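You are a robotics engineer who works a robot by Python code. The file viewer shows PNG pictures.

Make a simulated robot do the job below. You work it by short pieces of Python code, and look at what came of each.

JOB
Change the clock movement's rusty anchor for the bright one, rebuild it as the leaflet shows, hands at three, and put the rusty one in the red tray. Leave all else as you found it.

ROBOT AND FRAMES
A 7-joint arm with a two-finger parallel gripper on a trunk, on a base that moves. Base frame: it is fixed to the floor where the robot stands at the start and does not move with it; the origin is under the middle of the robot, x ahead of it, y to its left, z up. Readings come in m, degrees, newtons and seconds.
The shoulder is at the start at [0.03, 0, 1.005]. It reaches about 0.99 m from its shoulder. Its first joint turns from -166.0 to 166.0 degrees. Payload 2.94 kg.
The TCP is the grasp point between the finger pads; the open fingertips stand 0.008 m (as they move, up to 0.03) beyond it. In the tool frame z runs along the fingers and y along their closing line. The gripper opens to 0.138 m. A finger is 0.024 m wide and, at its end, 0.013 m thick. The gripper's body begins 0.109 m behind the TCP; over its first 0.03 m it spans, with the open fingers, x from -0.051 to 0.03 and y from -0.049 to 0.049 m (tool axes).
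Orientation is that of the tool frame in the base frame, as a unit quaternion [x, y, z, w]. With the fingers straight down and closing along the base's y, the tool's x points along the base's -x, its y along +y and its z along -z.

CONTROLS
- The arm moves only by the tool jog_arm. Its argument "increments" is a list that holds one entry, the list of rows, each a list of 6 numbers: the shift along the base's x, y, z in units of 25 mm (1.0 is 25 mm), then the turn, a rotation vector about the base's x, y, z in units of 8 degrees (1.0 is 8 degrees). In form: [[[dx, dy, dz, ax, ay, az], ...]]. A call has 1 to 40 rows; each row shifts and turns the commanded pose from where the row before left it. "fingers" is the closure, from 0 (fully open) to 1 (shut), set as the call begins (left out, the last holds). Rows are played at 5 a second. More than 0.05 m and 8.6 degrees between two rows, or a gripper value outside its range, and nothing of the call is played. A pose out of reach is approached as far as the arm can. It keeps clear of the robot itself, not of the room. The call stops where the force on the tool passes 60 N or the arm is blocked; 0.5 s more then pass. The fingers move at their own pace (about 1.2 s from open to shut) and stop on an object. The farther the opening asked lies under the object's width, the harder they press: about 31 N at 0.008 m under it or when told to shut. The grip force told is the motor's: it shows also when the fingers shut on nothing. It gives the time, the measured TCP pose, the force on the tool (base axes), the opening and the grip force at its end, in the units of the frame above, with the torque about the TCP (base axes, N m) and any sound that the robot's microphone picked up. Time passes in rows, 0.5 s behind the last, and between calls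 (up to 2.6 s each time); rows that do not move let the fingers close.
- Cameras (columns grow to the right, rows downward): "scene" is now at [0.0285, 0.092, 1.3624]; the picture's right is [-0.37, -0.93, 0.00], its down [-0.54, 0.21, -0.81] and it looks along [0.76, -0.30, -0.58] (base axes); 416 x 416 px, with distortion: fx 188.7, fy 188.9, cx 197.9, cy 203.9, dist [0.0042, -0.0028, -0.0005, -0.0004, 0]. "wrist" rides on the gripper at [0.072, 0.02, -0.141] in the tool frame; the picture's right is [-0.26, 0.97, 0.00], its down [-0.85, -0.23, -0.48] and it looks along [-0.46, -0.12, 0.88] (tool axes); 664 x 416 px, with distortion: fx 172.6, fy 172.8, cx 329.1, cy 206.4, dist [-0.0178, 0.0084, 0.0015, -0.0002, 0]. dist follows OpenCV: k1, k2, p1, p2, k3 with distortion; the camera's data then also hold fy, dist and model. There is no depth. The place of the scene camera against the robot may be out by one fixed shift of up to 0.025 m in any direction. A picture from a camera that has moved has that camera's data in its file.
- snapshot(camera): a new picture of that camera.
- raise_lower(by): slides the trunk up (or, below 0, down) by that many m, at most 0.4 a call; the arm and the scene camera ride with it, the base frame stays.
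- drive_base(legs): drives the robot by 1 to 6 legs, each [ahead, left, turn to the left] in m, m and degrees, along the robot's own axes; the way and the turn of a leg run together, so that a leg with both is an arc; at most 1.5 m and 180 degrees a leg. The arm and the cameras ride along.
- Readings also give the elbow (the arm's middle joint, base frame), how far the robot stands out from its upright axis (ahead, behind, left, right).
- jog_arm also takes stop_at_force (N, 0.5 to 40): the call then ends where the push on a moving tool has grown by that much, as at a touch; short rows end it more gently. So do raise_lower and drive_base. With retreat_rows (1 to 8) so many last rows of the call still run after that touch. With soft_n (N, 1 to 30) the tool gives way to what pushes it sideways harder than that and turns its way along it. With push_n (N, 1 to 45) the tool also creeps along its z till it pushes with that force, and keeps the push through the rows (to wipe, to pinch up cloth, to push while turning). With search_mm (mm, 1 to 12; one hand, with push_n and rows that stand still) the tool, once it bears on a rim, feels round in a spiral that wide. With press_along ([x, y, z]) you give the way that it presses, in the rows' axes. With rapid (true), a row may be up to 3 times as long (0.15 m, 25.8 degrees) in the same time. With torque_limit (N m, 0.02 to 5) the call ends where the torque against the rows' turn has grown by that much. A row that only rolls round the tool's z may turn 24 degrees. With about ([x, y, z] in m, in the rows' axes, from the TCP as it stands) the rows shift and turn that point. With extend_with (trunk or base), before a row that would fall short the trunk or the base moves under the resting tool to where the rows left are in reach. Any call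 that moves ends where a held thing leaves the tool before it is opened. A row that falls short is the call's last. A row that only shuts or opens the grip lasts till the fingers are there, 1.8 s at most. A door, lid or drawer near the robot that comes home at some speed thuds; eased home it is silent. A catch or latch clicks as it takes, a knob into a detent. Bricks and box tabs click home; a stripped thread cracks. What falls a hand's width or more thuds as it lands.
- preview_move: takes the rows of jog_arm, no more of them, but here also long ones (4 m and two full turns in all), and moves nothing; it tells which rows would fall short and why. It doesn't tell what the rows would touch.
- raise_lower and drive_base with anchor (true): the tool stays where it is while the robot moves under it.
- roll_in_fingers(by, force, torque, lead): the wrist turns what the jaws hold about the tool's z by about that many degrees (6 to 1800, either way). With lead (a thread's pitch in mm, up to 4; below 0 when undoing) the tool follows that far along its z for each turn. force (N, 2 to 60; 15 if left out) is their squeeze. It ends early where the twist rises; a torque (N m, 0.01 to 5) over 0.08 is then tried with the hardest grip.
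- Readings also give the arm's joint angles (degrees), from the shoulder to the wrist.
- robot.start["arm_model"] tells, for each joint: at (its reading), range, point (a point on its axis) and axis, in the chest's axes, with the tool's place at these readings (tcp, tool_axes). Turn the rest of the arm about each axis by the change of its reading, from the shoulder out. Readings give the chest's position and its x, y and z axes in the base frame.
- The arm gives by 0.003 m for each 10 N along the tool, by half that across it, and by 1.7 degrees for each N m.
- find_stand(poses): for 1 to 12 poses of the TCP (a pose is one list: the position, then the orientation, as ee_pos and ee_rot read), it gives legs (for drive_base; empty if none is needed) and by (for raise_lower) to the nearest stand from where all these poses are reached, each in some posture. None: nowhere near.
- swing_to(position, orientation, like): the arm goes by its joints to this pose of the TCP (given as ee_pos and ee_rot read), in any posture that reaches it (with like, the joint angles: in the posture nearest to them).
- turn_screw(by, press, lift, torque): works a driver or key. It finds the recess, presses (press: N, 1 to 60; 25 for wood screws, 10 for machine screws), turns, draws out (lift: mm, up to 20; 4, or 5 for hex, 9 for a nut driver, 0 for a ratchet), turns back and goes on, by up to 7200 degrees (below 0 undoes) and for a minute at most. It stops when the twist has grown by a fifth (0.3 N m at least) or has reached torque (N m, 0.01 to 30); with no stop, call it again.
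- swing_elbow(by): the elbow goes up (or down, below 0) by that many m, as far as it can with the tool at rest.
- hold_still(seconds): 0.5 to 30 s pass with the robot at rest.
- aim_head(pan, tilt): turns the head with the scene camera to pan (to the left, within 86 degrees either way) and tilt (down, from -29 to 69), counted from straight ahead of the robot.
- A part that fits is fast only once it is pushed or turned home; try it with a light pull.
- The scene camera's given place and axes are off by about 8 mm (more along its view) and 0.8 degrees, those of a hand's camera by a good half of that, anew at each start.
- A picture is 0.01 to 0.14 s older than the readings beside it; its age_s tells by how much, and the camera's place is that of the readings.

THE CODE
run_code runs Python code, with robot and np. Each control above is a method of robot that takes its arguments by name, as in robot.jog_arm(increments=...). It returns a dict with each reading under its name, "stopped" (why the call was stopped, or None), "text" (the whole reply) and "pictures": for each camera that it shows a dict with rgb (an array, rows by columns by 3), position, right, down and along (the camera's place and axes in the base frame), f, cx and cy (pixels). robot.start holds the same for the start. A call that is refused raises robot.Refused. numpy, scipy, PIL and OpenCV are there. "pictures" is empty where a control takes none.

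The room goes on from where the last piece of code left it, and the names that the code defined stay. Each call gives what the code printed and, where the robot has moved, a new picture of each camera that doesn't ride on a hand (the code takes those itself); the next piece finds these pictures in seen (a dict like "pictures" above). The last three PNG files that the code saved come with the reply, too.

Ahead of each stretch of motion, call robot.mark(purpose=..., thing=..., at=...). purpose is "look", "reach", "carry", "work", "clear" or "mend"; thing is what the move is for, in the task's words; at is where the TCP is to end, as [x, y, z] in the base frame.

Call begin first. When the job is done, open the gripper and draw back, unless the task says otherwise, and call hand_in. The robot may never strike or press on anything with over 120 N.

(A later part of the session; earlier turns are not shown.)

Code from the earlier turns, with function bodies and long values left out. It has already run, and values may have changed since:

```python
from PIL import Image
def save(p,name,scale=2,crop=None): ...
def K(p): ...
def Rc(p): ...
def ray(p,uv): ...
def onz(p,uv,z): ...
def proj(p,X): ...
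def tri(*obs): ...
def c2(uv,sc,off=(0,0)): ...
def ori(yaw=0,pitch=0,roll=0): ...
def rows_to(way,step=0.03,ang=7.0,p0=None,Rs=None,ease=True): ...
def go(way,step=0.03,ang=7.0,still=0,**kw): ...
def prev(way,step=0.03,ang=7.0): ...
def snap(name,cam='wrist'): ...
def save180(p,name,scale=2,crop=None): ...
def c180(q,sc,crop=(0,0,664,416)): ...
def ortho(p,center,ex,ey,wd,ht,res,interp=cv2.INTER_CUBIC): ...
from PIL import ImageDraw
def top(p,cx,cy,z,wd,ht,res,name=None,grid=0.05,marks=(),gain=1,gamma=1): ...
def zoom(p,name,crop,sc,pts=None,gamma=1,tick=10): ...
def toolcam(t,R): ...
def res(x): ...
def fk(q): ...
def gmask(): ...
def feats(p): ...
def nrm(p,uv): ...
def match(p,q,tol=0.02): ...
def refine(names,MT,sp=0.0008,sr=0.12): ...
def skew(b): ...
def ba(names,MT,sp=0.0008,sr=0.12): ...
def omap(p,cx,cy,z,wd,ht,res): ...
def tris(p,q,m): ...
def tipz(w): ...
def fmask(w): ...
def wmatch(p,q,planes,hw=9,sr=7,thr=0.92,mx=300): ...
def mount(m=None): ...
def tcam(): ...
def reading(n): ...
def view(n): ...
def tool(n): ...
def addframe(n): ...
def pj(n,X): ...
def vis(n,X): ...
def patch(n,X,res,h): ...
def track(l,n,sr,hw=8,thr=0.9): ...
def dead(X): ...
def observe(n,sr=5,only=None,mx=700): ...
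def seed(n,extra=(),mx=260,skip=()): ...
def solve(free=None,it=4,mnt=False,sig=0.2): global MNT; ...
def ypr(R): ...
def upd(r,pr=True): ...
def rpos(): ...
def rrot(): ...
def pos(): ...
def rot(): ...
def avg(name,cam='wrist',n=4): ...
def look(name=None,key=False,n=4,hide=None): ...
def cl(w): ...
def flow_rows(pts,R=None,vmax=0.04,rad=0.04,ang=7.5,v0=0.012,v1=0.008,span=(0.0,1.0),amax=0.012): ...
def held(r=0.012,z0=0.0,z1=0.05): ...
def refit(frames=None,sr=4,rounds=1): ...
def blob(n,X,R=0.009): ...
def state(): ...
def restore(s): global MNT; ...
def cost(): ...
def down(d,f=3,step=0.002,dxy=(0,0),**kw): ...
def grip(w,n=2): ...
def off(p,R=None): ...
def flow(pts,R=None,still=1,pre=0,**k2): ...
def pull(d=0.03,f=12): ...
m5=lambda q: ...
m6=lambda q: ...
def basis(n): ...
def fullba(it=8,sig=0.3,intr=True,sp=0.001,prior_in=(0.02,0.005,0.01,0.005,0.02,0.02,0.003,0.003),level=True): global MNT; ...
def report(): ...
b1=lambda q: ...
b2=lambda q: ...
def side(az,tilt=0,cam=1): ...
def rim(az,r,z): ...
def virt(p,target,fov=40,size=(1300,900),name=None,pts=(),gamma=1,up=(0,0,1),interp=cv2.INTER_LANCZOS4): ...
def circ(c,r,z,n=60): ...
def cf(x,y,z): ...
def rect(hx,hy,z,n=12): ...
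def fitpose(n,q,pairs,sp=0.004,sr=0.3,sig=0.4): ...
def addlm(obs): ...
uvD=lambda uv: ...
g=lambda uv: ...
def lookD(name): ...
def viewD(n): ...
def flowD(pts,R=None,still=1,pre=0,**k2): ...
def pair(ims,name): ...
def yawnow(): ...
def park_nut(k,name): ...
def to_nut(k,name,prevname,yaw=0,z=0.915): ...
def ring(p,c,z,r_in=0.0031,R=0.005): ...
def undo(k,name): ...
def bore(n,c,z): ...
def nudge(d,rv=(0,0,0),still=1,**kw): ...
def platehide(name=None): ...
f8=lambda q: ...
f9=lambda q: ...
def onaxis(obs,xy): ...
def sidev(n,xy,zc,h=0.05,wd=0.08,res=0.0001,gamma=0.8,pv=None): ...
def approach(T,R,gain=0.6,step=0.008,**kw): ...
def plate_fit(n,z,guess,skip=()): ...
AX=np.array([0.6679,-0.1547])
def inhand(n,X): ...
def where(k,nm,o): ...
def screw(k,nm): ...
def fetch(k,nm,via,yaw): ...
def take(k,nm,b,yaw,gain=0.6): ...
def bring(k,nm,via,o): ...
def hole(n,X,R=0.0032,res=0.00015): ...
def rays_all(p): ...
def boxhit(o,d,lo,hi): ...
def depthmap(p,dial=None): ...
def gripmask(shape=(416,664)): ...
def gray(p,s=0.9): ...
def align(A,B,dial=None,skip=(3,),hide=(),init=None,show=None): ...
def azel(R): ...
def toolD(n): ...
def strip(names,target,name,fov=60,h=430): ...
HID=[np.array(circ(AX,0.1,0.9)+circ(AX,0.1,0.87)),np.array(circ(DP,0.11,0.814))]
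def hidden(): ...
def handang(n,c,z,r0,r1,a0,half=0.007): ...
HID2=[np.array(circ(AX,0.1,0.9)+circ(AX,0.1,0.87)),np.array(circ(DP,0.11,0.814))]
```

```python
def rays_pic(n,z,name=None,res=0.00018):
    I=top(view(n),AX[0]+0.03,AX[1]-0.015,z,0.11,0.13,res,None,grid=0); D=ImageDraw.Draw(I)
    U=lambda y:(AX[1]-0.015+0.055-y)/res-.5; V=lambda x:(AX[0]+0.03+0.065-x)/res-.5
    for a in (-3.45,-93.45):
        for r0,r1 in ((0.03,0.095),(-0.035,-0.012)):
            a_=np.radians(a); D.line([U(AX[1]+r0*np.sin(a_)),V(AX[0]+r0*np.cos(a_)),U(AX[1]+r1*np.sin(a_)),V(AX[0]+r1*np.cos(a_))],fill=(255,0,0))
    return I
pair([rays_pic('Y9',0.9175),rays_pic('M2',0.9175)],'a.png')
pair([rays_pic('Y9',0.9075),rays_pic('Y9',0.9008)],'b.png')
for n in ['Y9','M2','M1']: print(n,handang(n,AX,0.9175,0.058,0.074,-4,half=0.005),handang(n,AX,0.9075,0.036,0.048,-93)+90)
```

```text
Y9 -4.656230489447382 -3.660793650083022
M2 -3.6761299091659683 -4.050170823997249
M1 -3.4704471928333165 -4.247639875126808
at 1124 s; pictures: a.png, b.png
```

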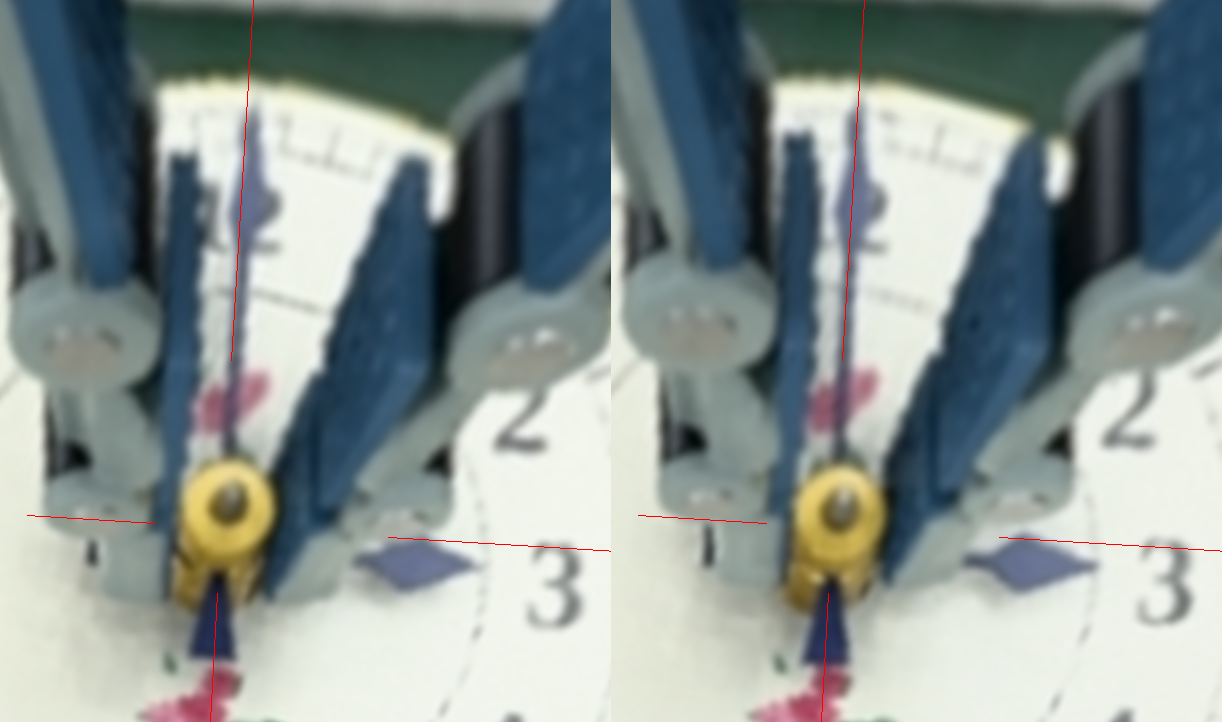

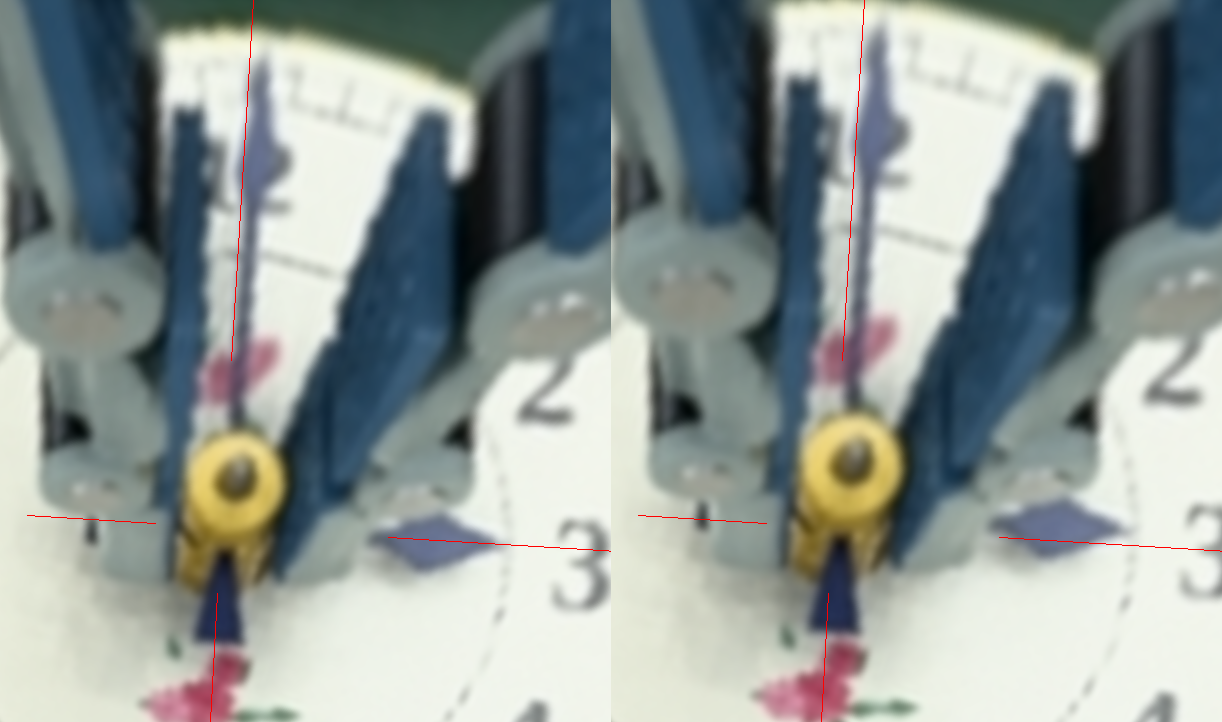

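```python
robot.mark(purpose='clear',thing='hour and minute hands',at=[0.6678,-0.1544,0.99])
grip(0.032,1)
v=look('Y10',hide=HID2)
print(handang('Y10',AX,0.9175,0.058,0.074,-4,half=0.005),handang('Y10',AX,0.9075,0.036,0.048,-93)+90)
pair([sidev(n,[0.6995,0.0355],0.797,h=0.018,wd=0.03,res=0.00008) for n in ['U1','W1','T2','U3']],'a.png')
pair([top(view(n),0.6995,0.0355,0.797,0.03,0.03,0.00008,None,grid=0.01,marks=[(0.6995,0.0355,0.0075)]) for n in ['X1','X2','T2','Y9']],'b.png')
pair([zoom(view(n),None,(290,160,370,230),6) for n in ['A4','A5','B2']],'c.png')
```

```text
t 1124.1 pos [0.6678, -0.1539, 0.9423] F [0.7, 0.3, -0.4] T [0.01, 0.03, 0.03] w 0.0318 gf 0.0 stop None ['mean force: [-0.13, -0.14, 0.2]', 'joint angles: [36.7, 20.2, 28.6, 97.6, -10.4, 64.9, -4.7]']
Y10 TCP [ 0.6679 -0.1545  0.9424] ypr [-0.53 -0.03  0.14] vs reading [-0.2  0.2 -0.8] n 496 sd [0.13 0.13 0.08]
-4.64024290620045 -3.6954166951204854
at 1124 s; pictures: scene, a.png, b.png, c.png
```

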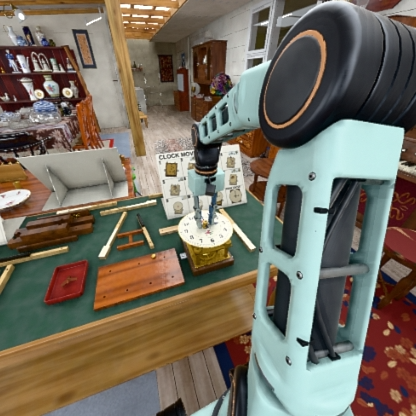

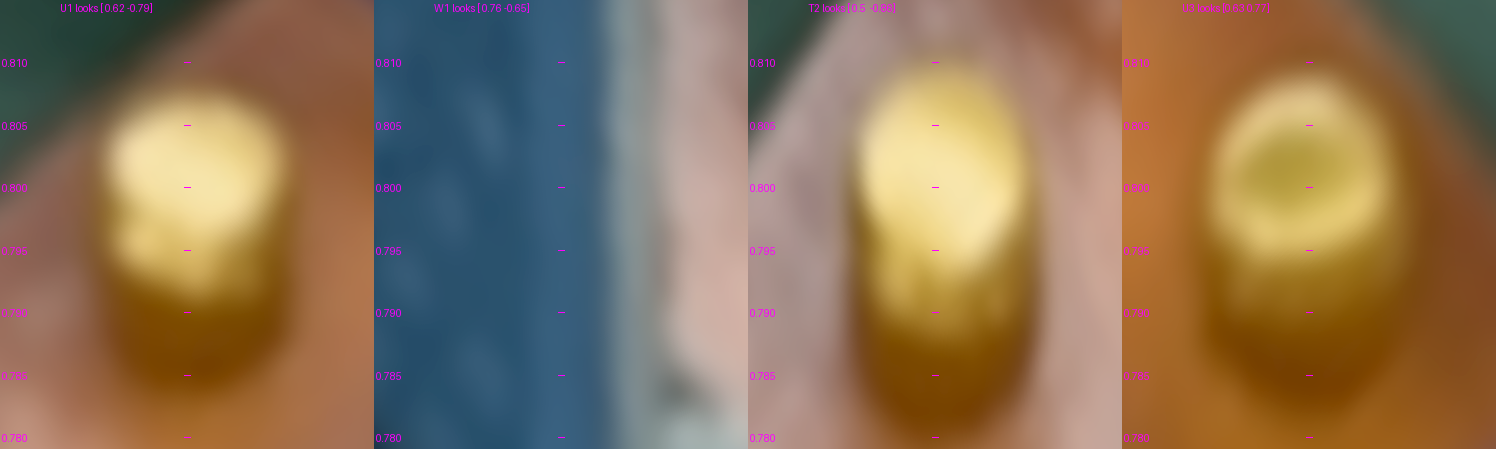

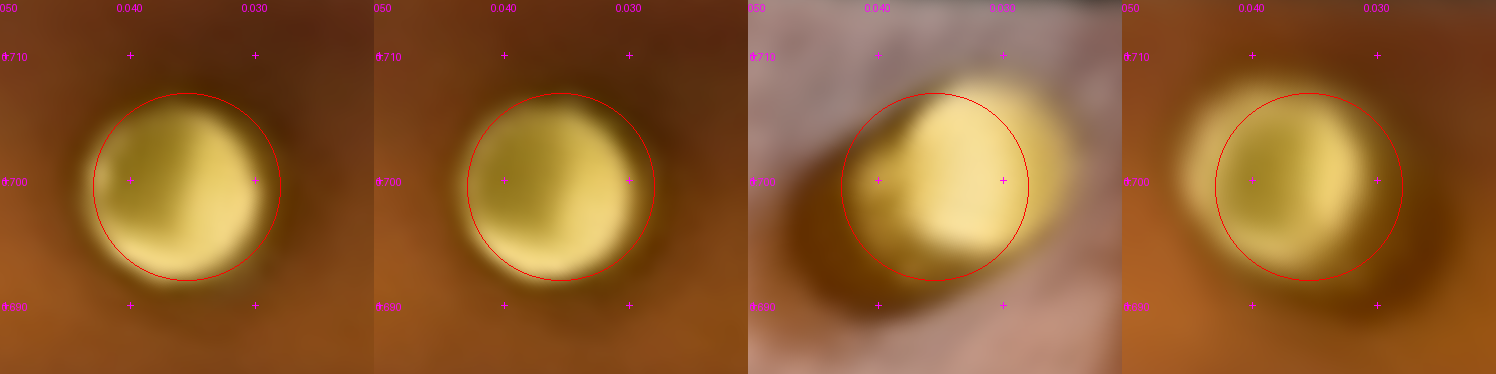

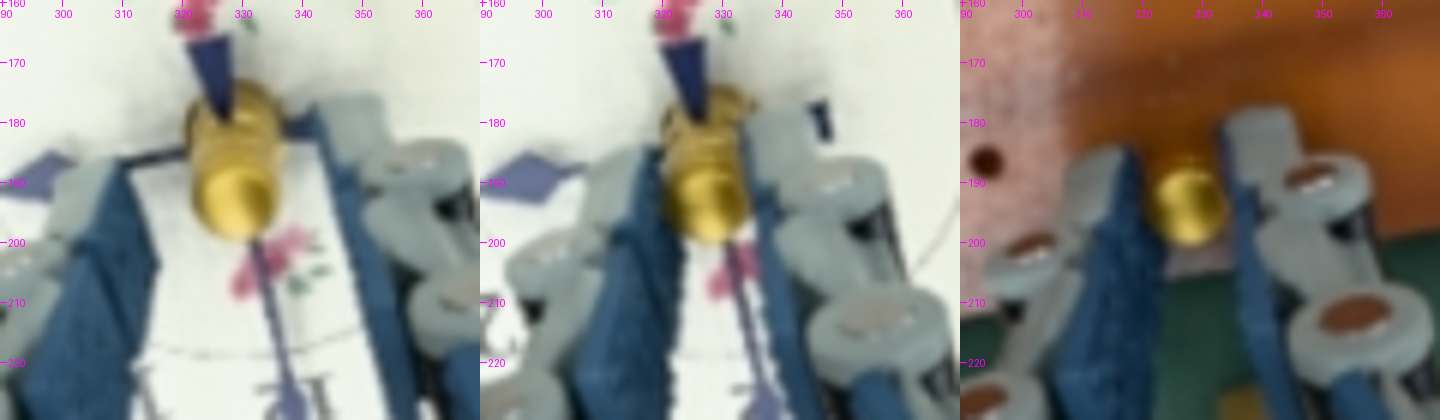

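```python
CP=np.array([0.6988,0.0352]); p=pos()
robot.mark(purpose='reach',thing='cap',at=[0.6988,0.0352,0.8248])
flow([[p[0],p[1],1.0],[CP[0],CP[1],0.975],[CP[0],CP[1],0.844]],ori(0),span=(0.2,0.8),v0=0.008,v1=0.005,rad=0.045,still=2)
v=look('Z1',hide=HID[:1])
save(v,'a.png',2)
pair([top(view(n),CP[0],CP[1],z,0.03,0.03,0.00008,None,grid=0.01,marks=[(CP[0],CP[1],0.0075)]) for n,z in [('Z1',0.79),('Z1',0.801),('B3',0.801)]],'b.png')
pair([sidev(n,AX[:2],0.92,h=0.03,wd=0.06) for n in ['Z1','B3','B1']],'c.png')
```

```text
t 1127.0 pos [0.6984, 0.035, 0.8413] F [0.2, 0.3, 0.4] T [-0.01, 0.02, 0.01] w 0.0318 gf 0.1 stop None ['mean force: [-0.05, 0.07, -0.39]', 'joint angles: [13.9, 31.6, 29.8, 99.9, -18.6, 53.4, 23.4]']
Z1 TCP [0.6987 0.035  0.8419] ypr [-0.06 -0.04  0.24] vs reading [-0.8 -0.3 -0.2] n 210 sd [0.09 0.1  0.06]
at 1127 s; pictures: scene, a.png, b.png, c.png
```

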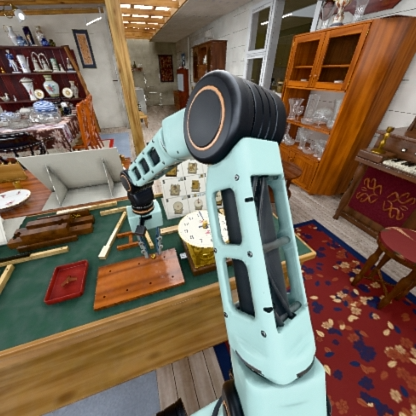

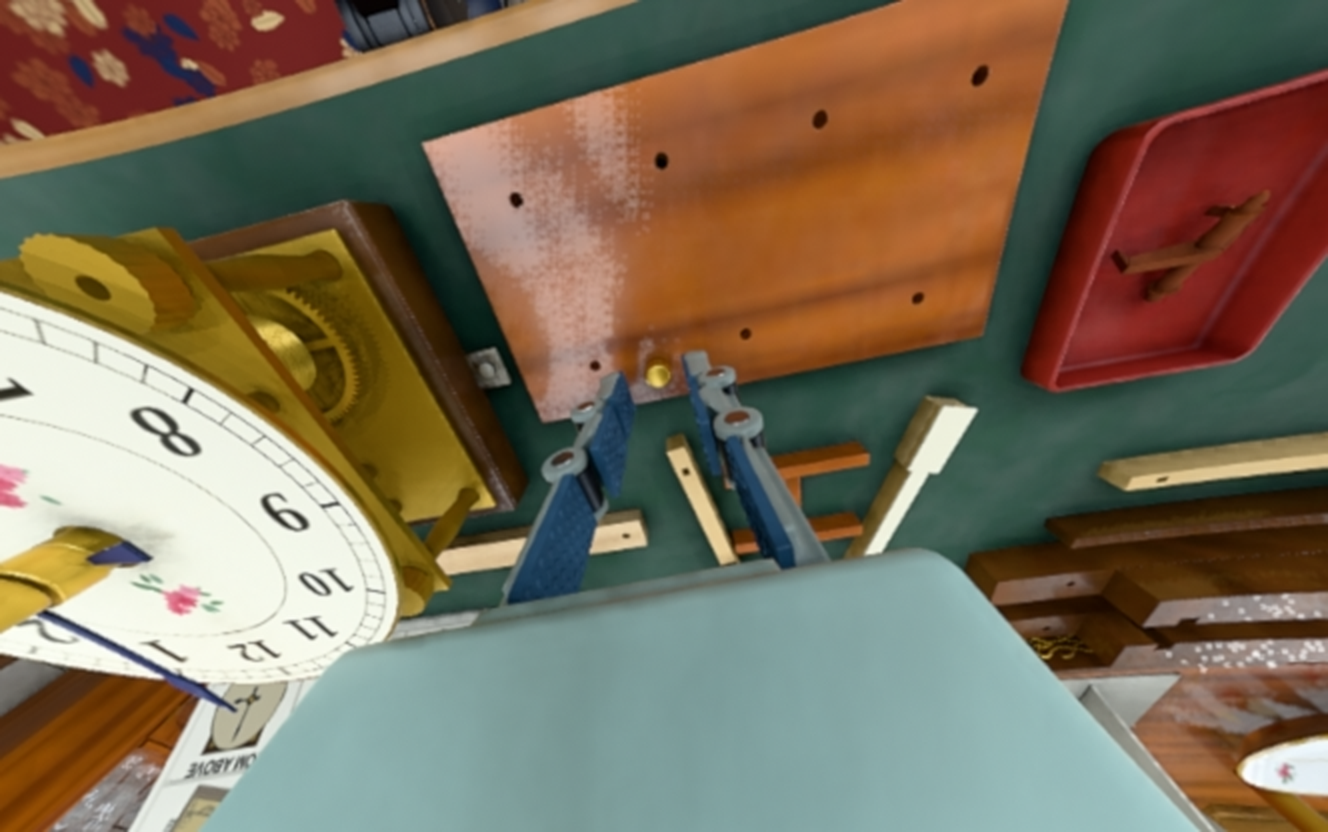

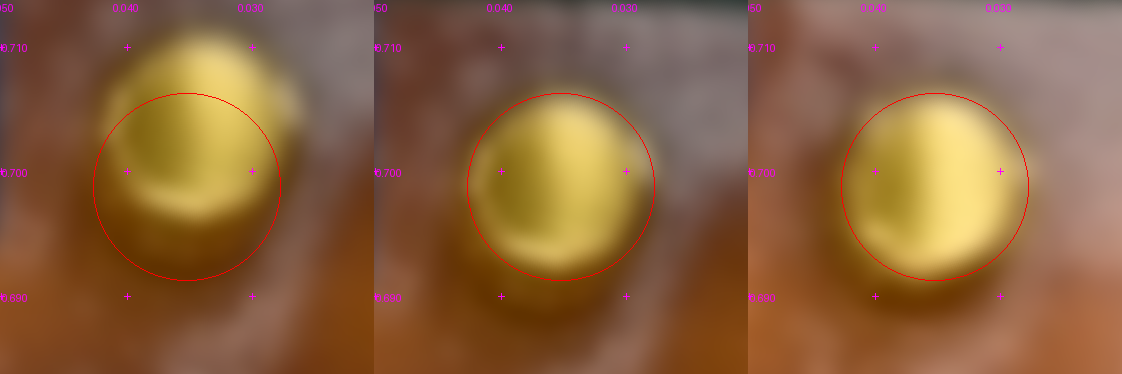

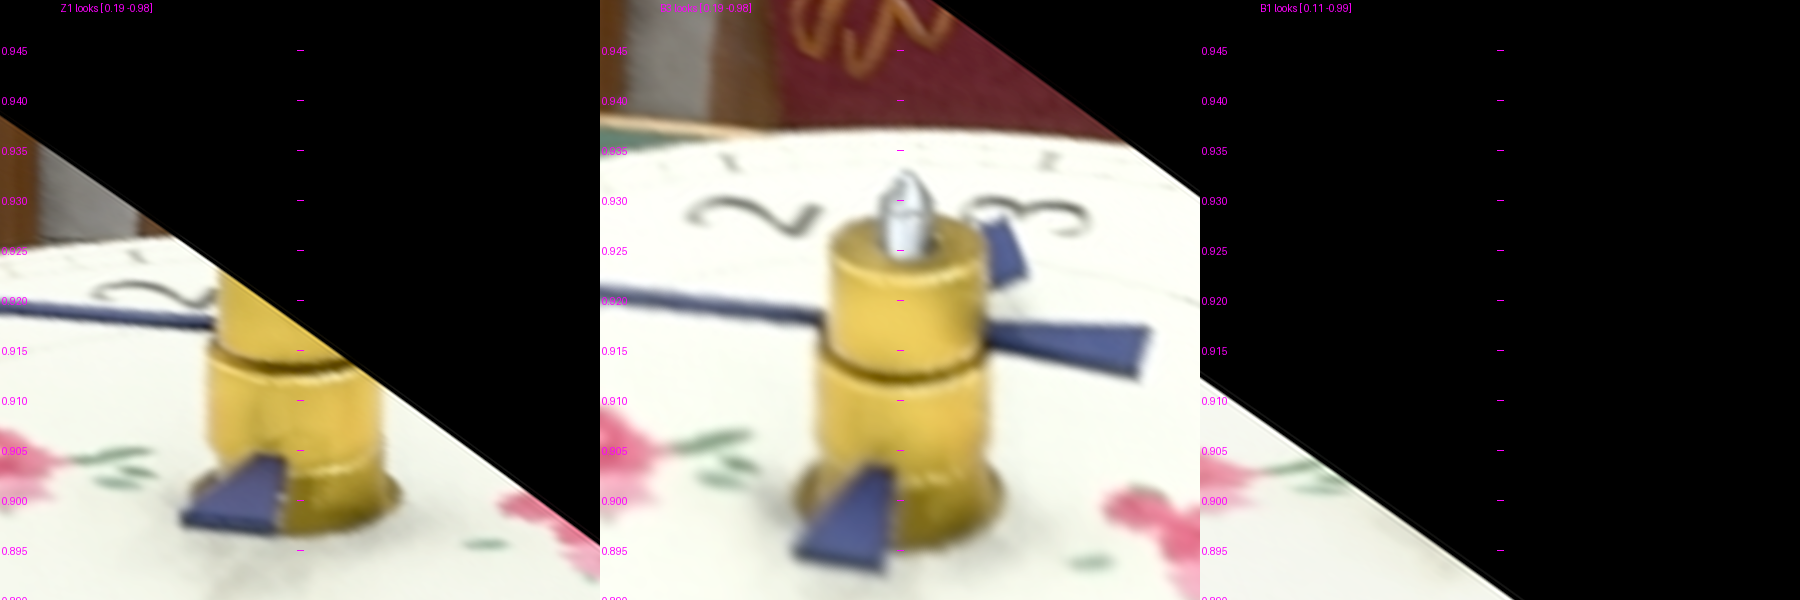

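```python
approach([0.6989,0.0353,0.8246],ori(0),gain=0.6,still=1,step=0.006)
upd(robot.jog_arm(increments=[[[0.]*6]*2],fingers=cl(0.005)))
v=look('Z2',hide=HID[:1]); t,R=tool('Z2')
pair([top(view(n),CP[0],CP[1],z,0.03,0.03,0.00008,None,grid=0.01,marks=[(CP[0],CP[1],0.0075)]) for n,z in [('Z2',0.801),('Z1',0.801)]],'b.png')
pair([zoom(view(n),None,(290,160,370,230),6) for n in ['Z2','A5','B2']],'c.png')
```

```text
t 1128.0 pos [0.6992, 0.034, 0.8267] F [-0.3, 0.8, -1.1] T [-0.02, 0.0, 0.02] w 0.0318 gf 0.1 stop None ['joint angles: [13.4, 32.9, 29.0, 100.7, -19.4, 51.4, 23.9]']
t 1128.9 pos [0.6994, 0.0342, 0.8267] F [-0.4, -0.1, 0.7] T [-0.02, -0.02, -0.02] w 0.0158 gf 28.8 stop None ['mean force: [0.11, -0.33, 0.06]', 'joint angles: [13.1, 33.0, 28.9, 100.5, -19.6, 51.7, 24.2]']
Z2 TCP [0.6986 0.0344 0.8262] ypr [-0.01 -0.14 -0.03] vs reading [-0.7  0.3 -0.6] n 197 sd [0.09 0.1  0.05]
at 1129 s; pictures: scene, b.png, c.png
```

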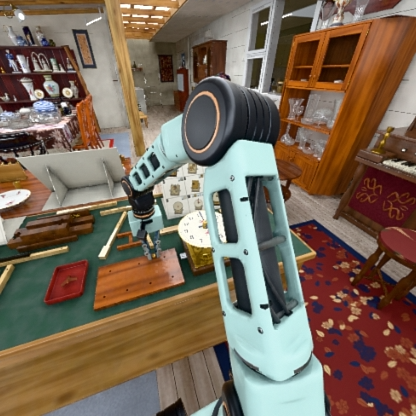

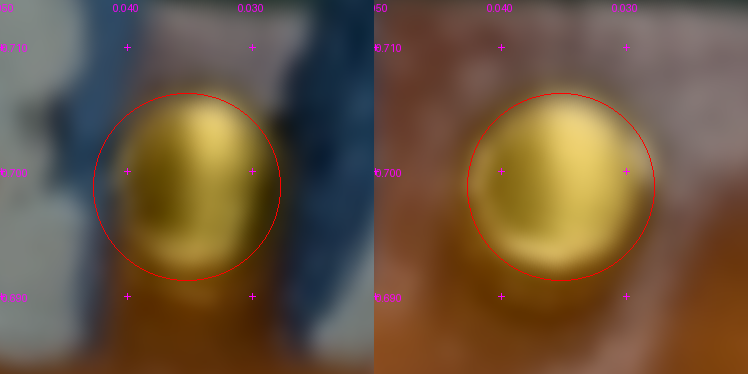

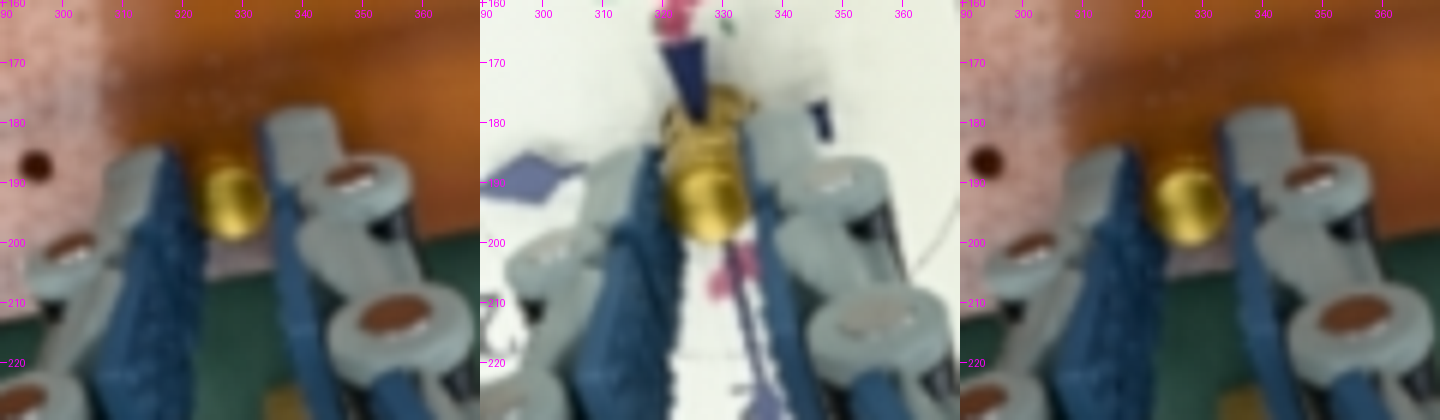

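```python
TK=np.array([0.6676,-0.1545]); p=pos()
robot.mark(purpose='carry',thing='cap',at=[0.6676,-0.1545,0.962])
flow([[p[0],p[1],0.995],[TK[0],TK[1],1.005],[TK[0],TK[1],0.9755]],ori(0),v0=0.006,v1=0.0025,amax=0.008,vmax=0.032,rad=0.05,still=2)
v=look('Z3',hide=HID2); t,R=tool('Z3'); print('err mm',np.round((t[:2]-TK)*1e3,2))
pair([zoom(view(n),None,(290,160,370,230),8) for n in ['Z3','Z2']],'c.png')
```

```text
t 1132.6 pos [0.6682, -0.1546, 0.9747] F [0.2, 0.6, -0.8] T [0.01, 0.0, -0.03] w 0.0158 gf 28.5 stop None ['mean force: [0.04, -0.47, 0.1]', 'joint angles: [35.1, 18.1, 26.5, 94.4, -8.6, 69.5, -6.8]']
Z3 TCP [ 0.6672 -0.1555  0.9755] ypr [-0.03 -0.12 -0.07] vs reading [-0.7 -0.5 -0.1] n 539 sd [0.13 0.13 0.09]
err mm [-0.35 -1.02]
at 1133 s; pictures: scene, c.png
```

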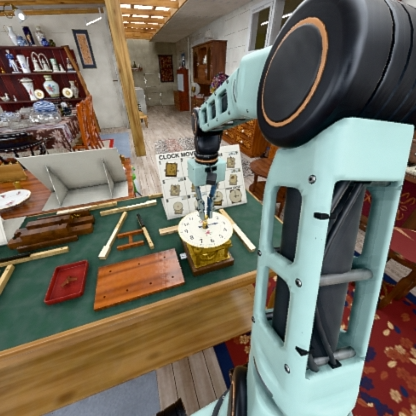

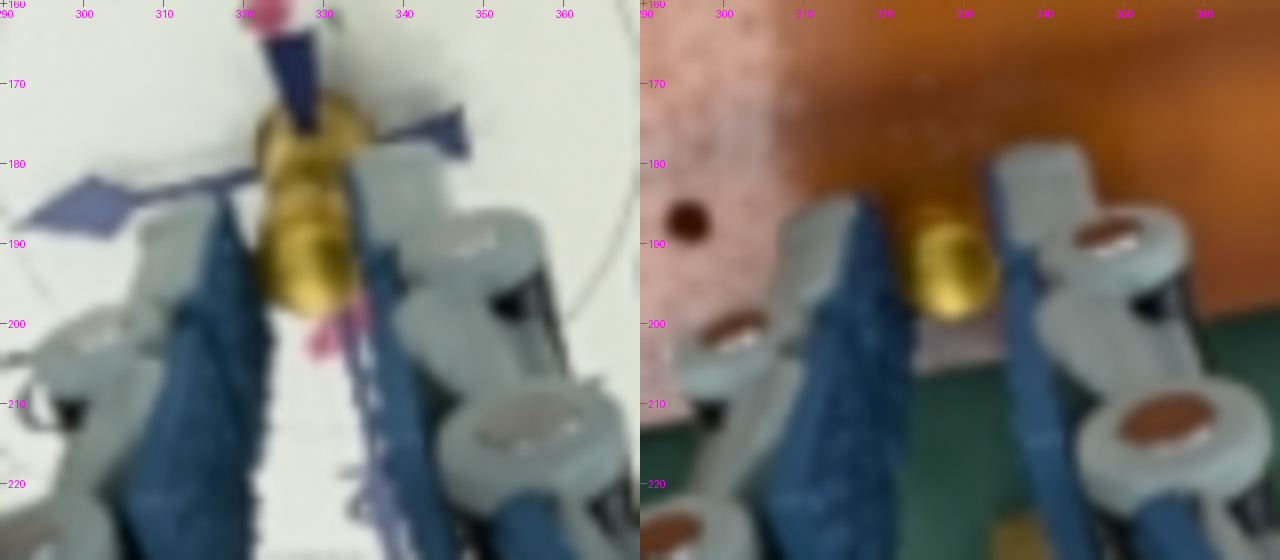

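```python
down(0.009,f=3,step=0.0015,dxy=(0.0002,0.0007))
v=look('Z4',hide=HID2); t,R=tool('Z4'); print('err mm',np.round((t[:2]-TK)*1e3,2))
```

```text
t 1134.3 pos [0.6678, -0.1542, 0.9655] F [-0.2, 0.7, -0.3] T [0.02, -0.01, 0.02] w 0.0158 gf 28.2 stop None ['joint angles: [36.9, 18.7, 29.0, 95.5, -9.7, 68.3, -5.6]']
Z4 TCP [ 0.6669 -0.1539  0.9666] ypr [-0.02 -0.08 -0.06] vs reading [-0.2 -0.1  0.6] n 503 sd [0.13 0.13 0.08]
err mm [-0.7   0.62]
at 1134 s; pictures: scene
```

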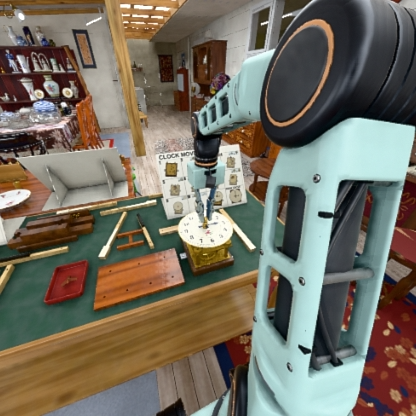

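```python
robot.mark(purpose='work',thing='cap',at=[0.6676,-0.1545,0.961])
rows=[[0.0005/0.025,-0.0006/0.025,-0.0005/0.025,0,0,0]]+[[0,0,-0.001/0.025,0,0,0]]*10
r=upd(robot.jog_arm(increments=[rows],stop_at_force=14))
print(r['text'])
v=look('Z5',hide=HID2); t,R=tool('Z5'); print('err mm',np.round((t[:2]-TK)*1e3,2))
pair([zoom(view(n),None,(290,160,370,230),8) for n in ['Z5','A5']],'c.png')
```

```text
t 1136.7 pos [0.6674, -0.1553, 0.9617] F [-0.3, 0.2, 12.2] T [-0.05, 0.08, 0.03] w 0.0158 gf 28.2 stop None ['joint angles: [36.6, 19.2, 28.8, 95.8, -10.1, 67.4, -5.4]', 'heard: snap']
time: 1136.7
ee_pos: [0.6674, -0.1553, 0.9617]
ee_rot: [0.0, 1.0, -0.002, 0.001]
contact_force: [-0.3, 0.2, 12.2]
torque: [-0.05, 0.08, 0.03]
grip_width: 0.0158
finger_force: 28.2
joint angles: [36.6, 19.2, 28.8, 95.8, -10.1, 67.4, -5.4]
elbow: [0.3354, -0.1172, 1.3341]
joints allow a turn about the tool's z of: [190.0, -210.0]
trunk travel left (down, up): [-0.225, 0.228]
robot x, y, heading: [0.175, -0.0385, 0.0]
stands out: [0.542, 0.283, 0.283, 0.283]
chest position: [0.1769, -0.0406, 1.0056]
chest axes: [[1.0, -0.0016, 0.0011], [0.0016, 1.0, -0.0002], [-0.0011, 0.0002, 1.0]]
head pan, tilt: [-21.6, 35.4]
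heard: snap
Z5 TCP [ 0.6679 -0.1543  0.9615] ypr [-0.03  0.03 -0.21] vs reading [ 0.4  0.5 -0.1] n 497 sd [0.13 0.13 0.08]
err mm [0.3  0.15]
at 1137 s; pictures: scene, c.png
```

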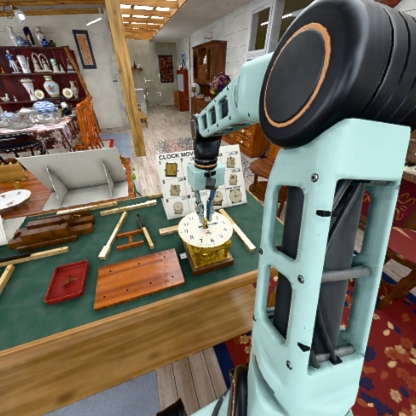

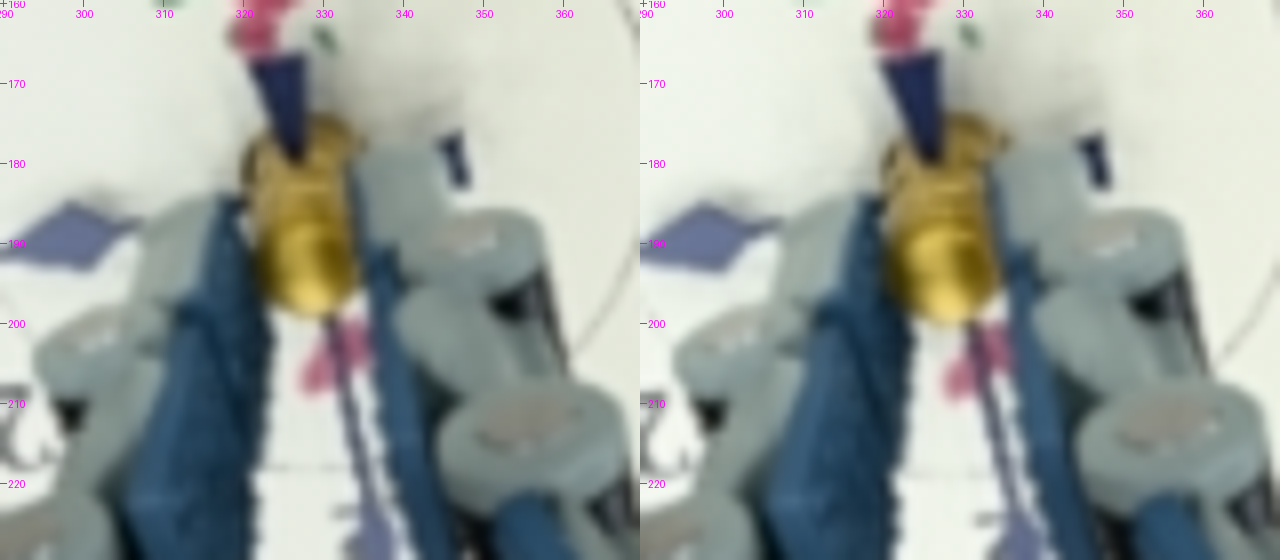

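```python
robot.mark(purpose='clear',thing='cap',at=[0.66,-0.13,1.05])
upd(robot.jog_arm(increments=[[[0,0,0.004/0.025,0,0,0]]]))
p=rpos()
flow([[p[0],p[1],1.03],[0.66,-0.13,1.05]],ori(0),pre=2,v0=0.006,v1=0.006,amax=0.008,rad=0.025,fingers=0.0,still=1)
v=look('Z6',hide=HID2)
print('minute',handang('Z6',AX,0.9175,0.058,0.074,-4,half=0.005),'hour',handang('Z6',AX,0.9075,0.036,0.048,-93)+90)
save(v,'a.png',2)
pair([top(view(n),AX[0],AX[1],0.905,0.22,0.22,0.0003,None,grid=0) for n in ['Z6','A2']],'b.png')
```

```text
t 1137.1 pos [0.6675, -0.1554, 0.9617] F [-0.2, -0.5, 2.1] T [-0.08, -0.02, 0.0] w 0.0158 gf 28.1 stop None ['joint angles: [36.7, 19.1, 28.8, 95.8, -10.0, 67.6, -5.4]']
t 1140.9 pos [0.6594, -0.1278, 1.0488] F [0.5, 0.5, 0.7] T [-0.01, 0.05, 0.01] w 0.1377 gf 0.0 stop None ['joint angles: [35.4, 13.7, 29.5, 88.1, -6.5, 79.7, -5.5]']
Z6 TCP [ 0.6599 -0.1292  1.0492] ypr [-0.03  0.27  0.23] vs reading [0.5 0.3 0.1] n 428 sd [0.19 0.19 0.15]
minute -4.711140075900698 hour -2.7213279149411562
at 1141 s; pictures: scene, a.png, b.png
```

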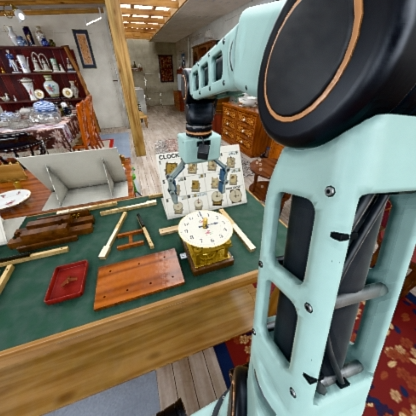

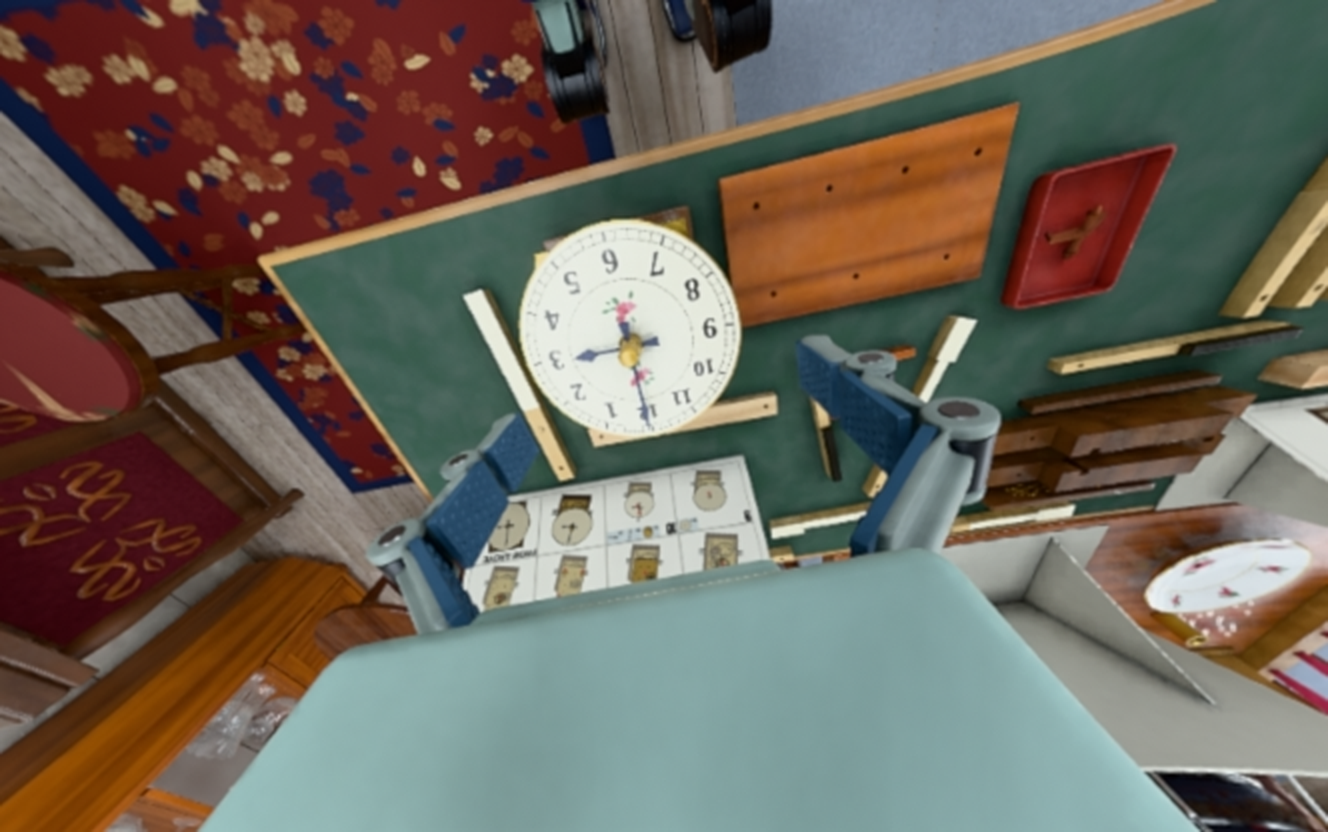

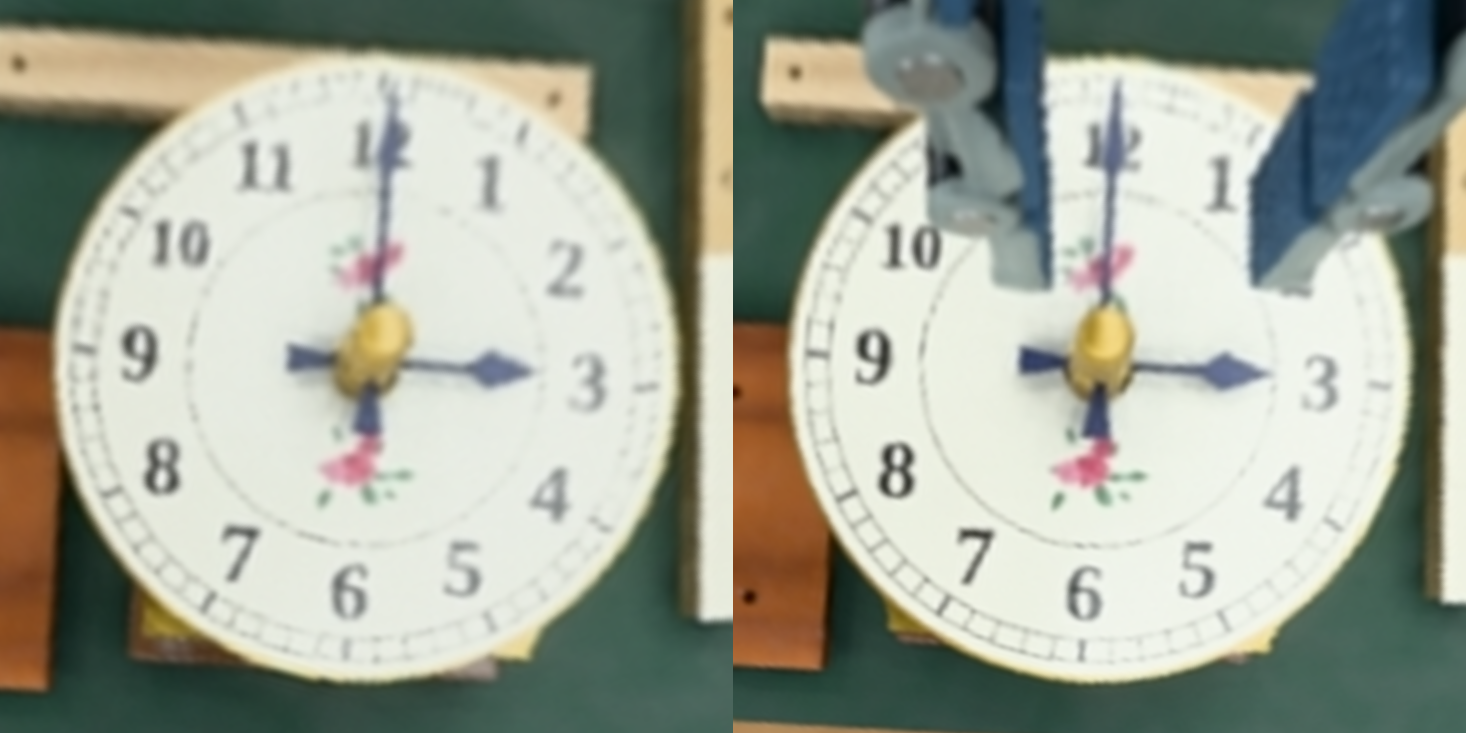

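```python
ims=[top(view(n),0.72,0.0,0.785,0.9,0.44,0.0007,None,grid=0.1) for n in ['Z6','w1']]
W=Image.new('RGB',(ims[0].width,ims[0].height*2)); W.paste(ims[0],(0,0)); W.paste(ims[1],(0,ims[0].height)); W.save('a.png')
pair([sidev(n,AX[:2],0.925,h=0.035,wd=0.05) for n in ['Z6','A2']],'b.png')
sc=robot.snapshot(camera='scene')['pictures']['scene']
zoom(sc,'c.png',(20,130,280,330),5,tick=0)
```

```text
at 1141 s; pictures: a.png, b.png, c.png
```

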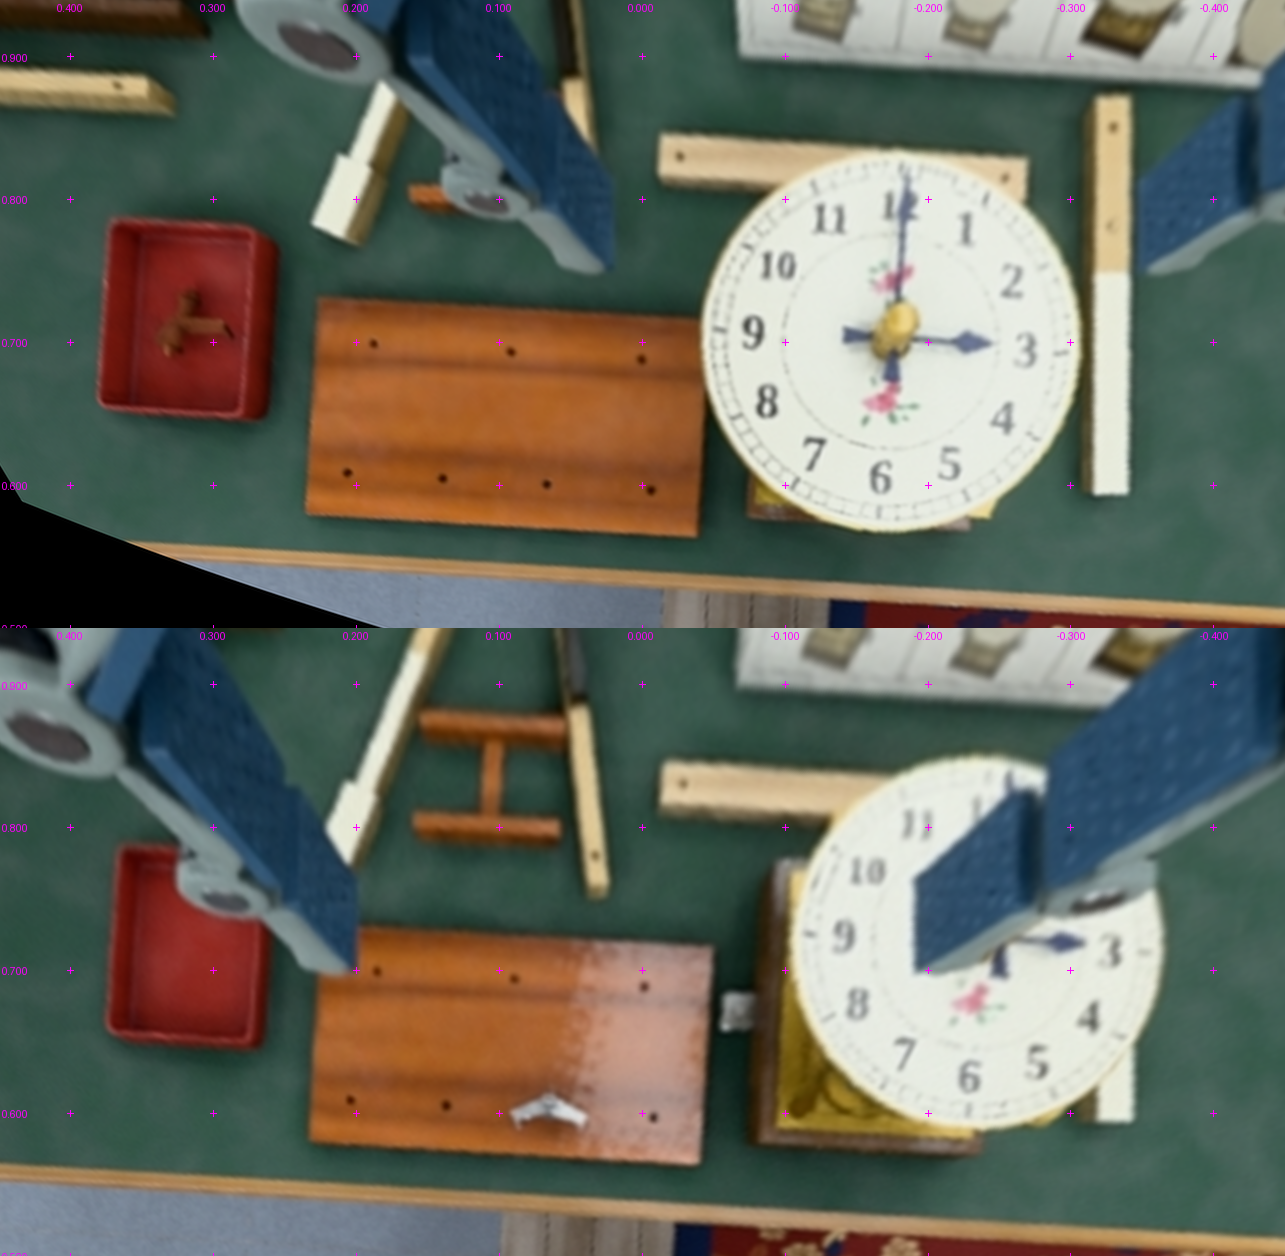

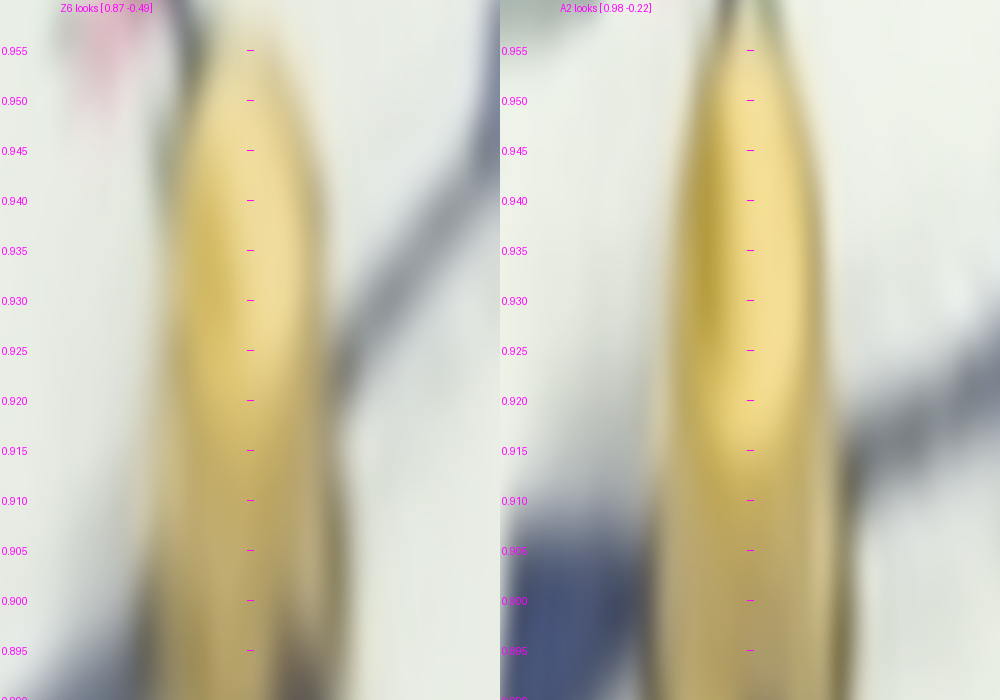

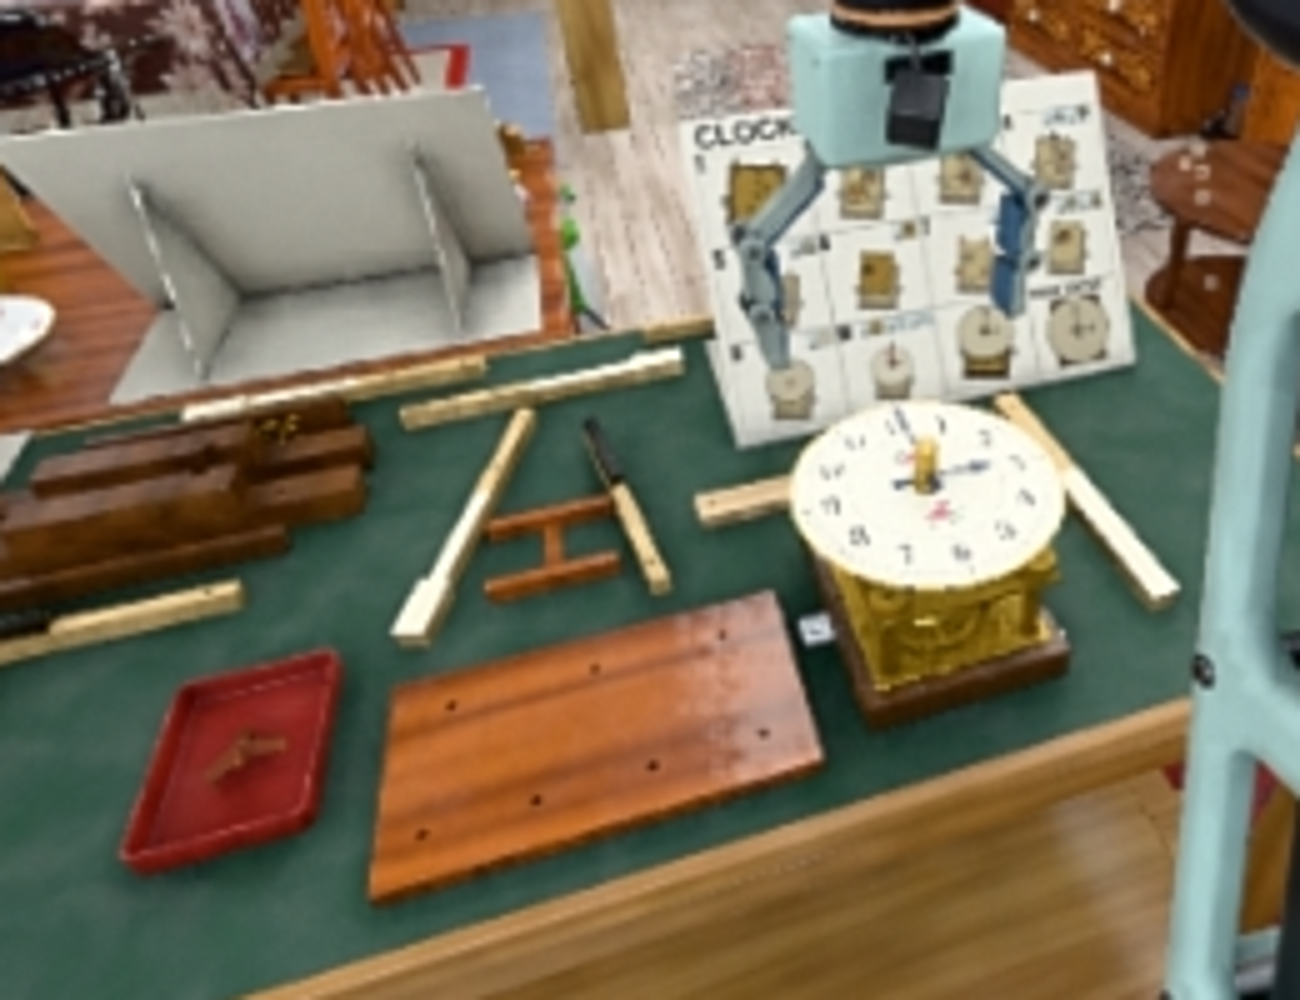

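Request:
hand_in()

```text
Handed in.
```

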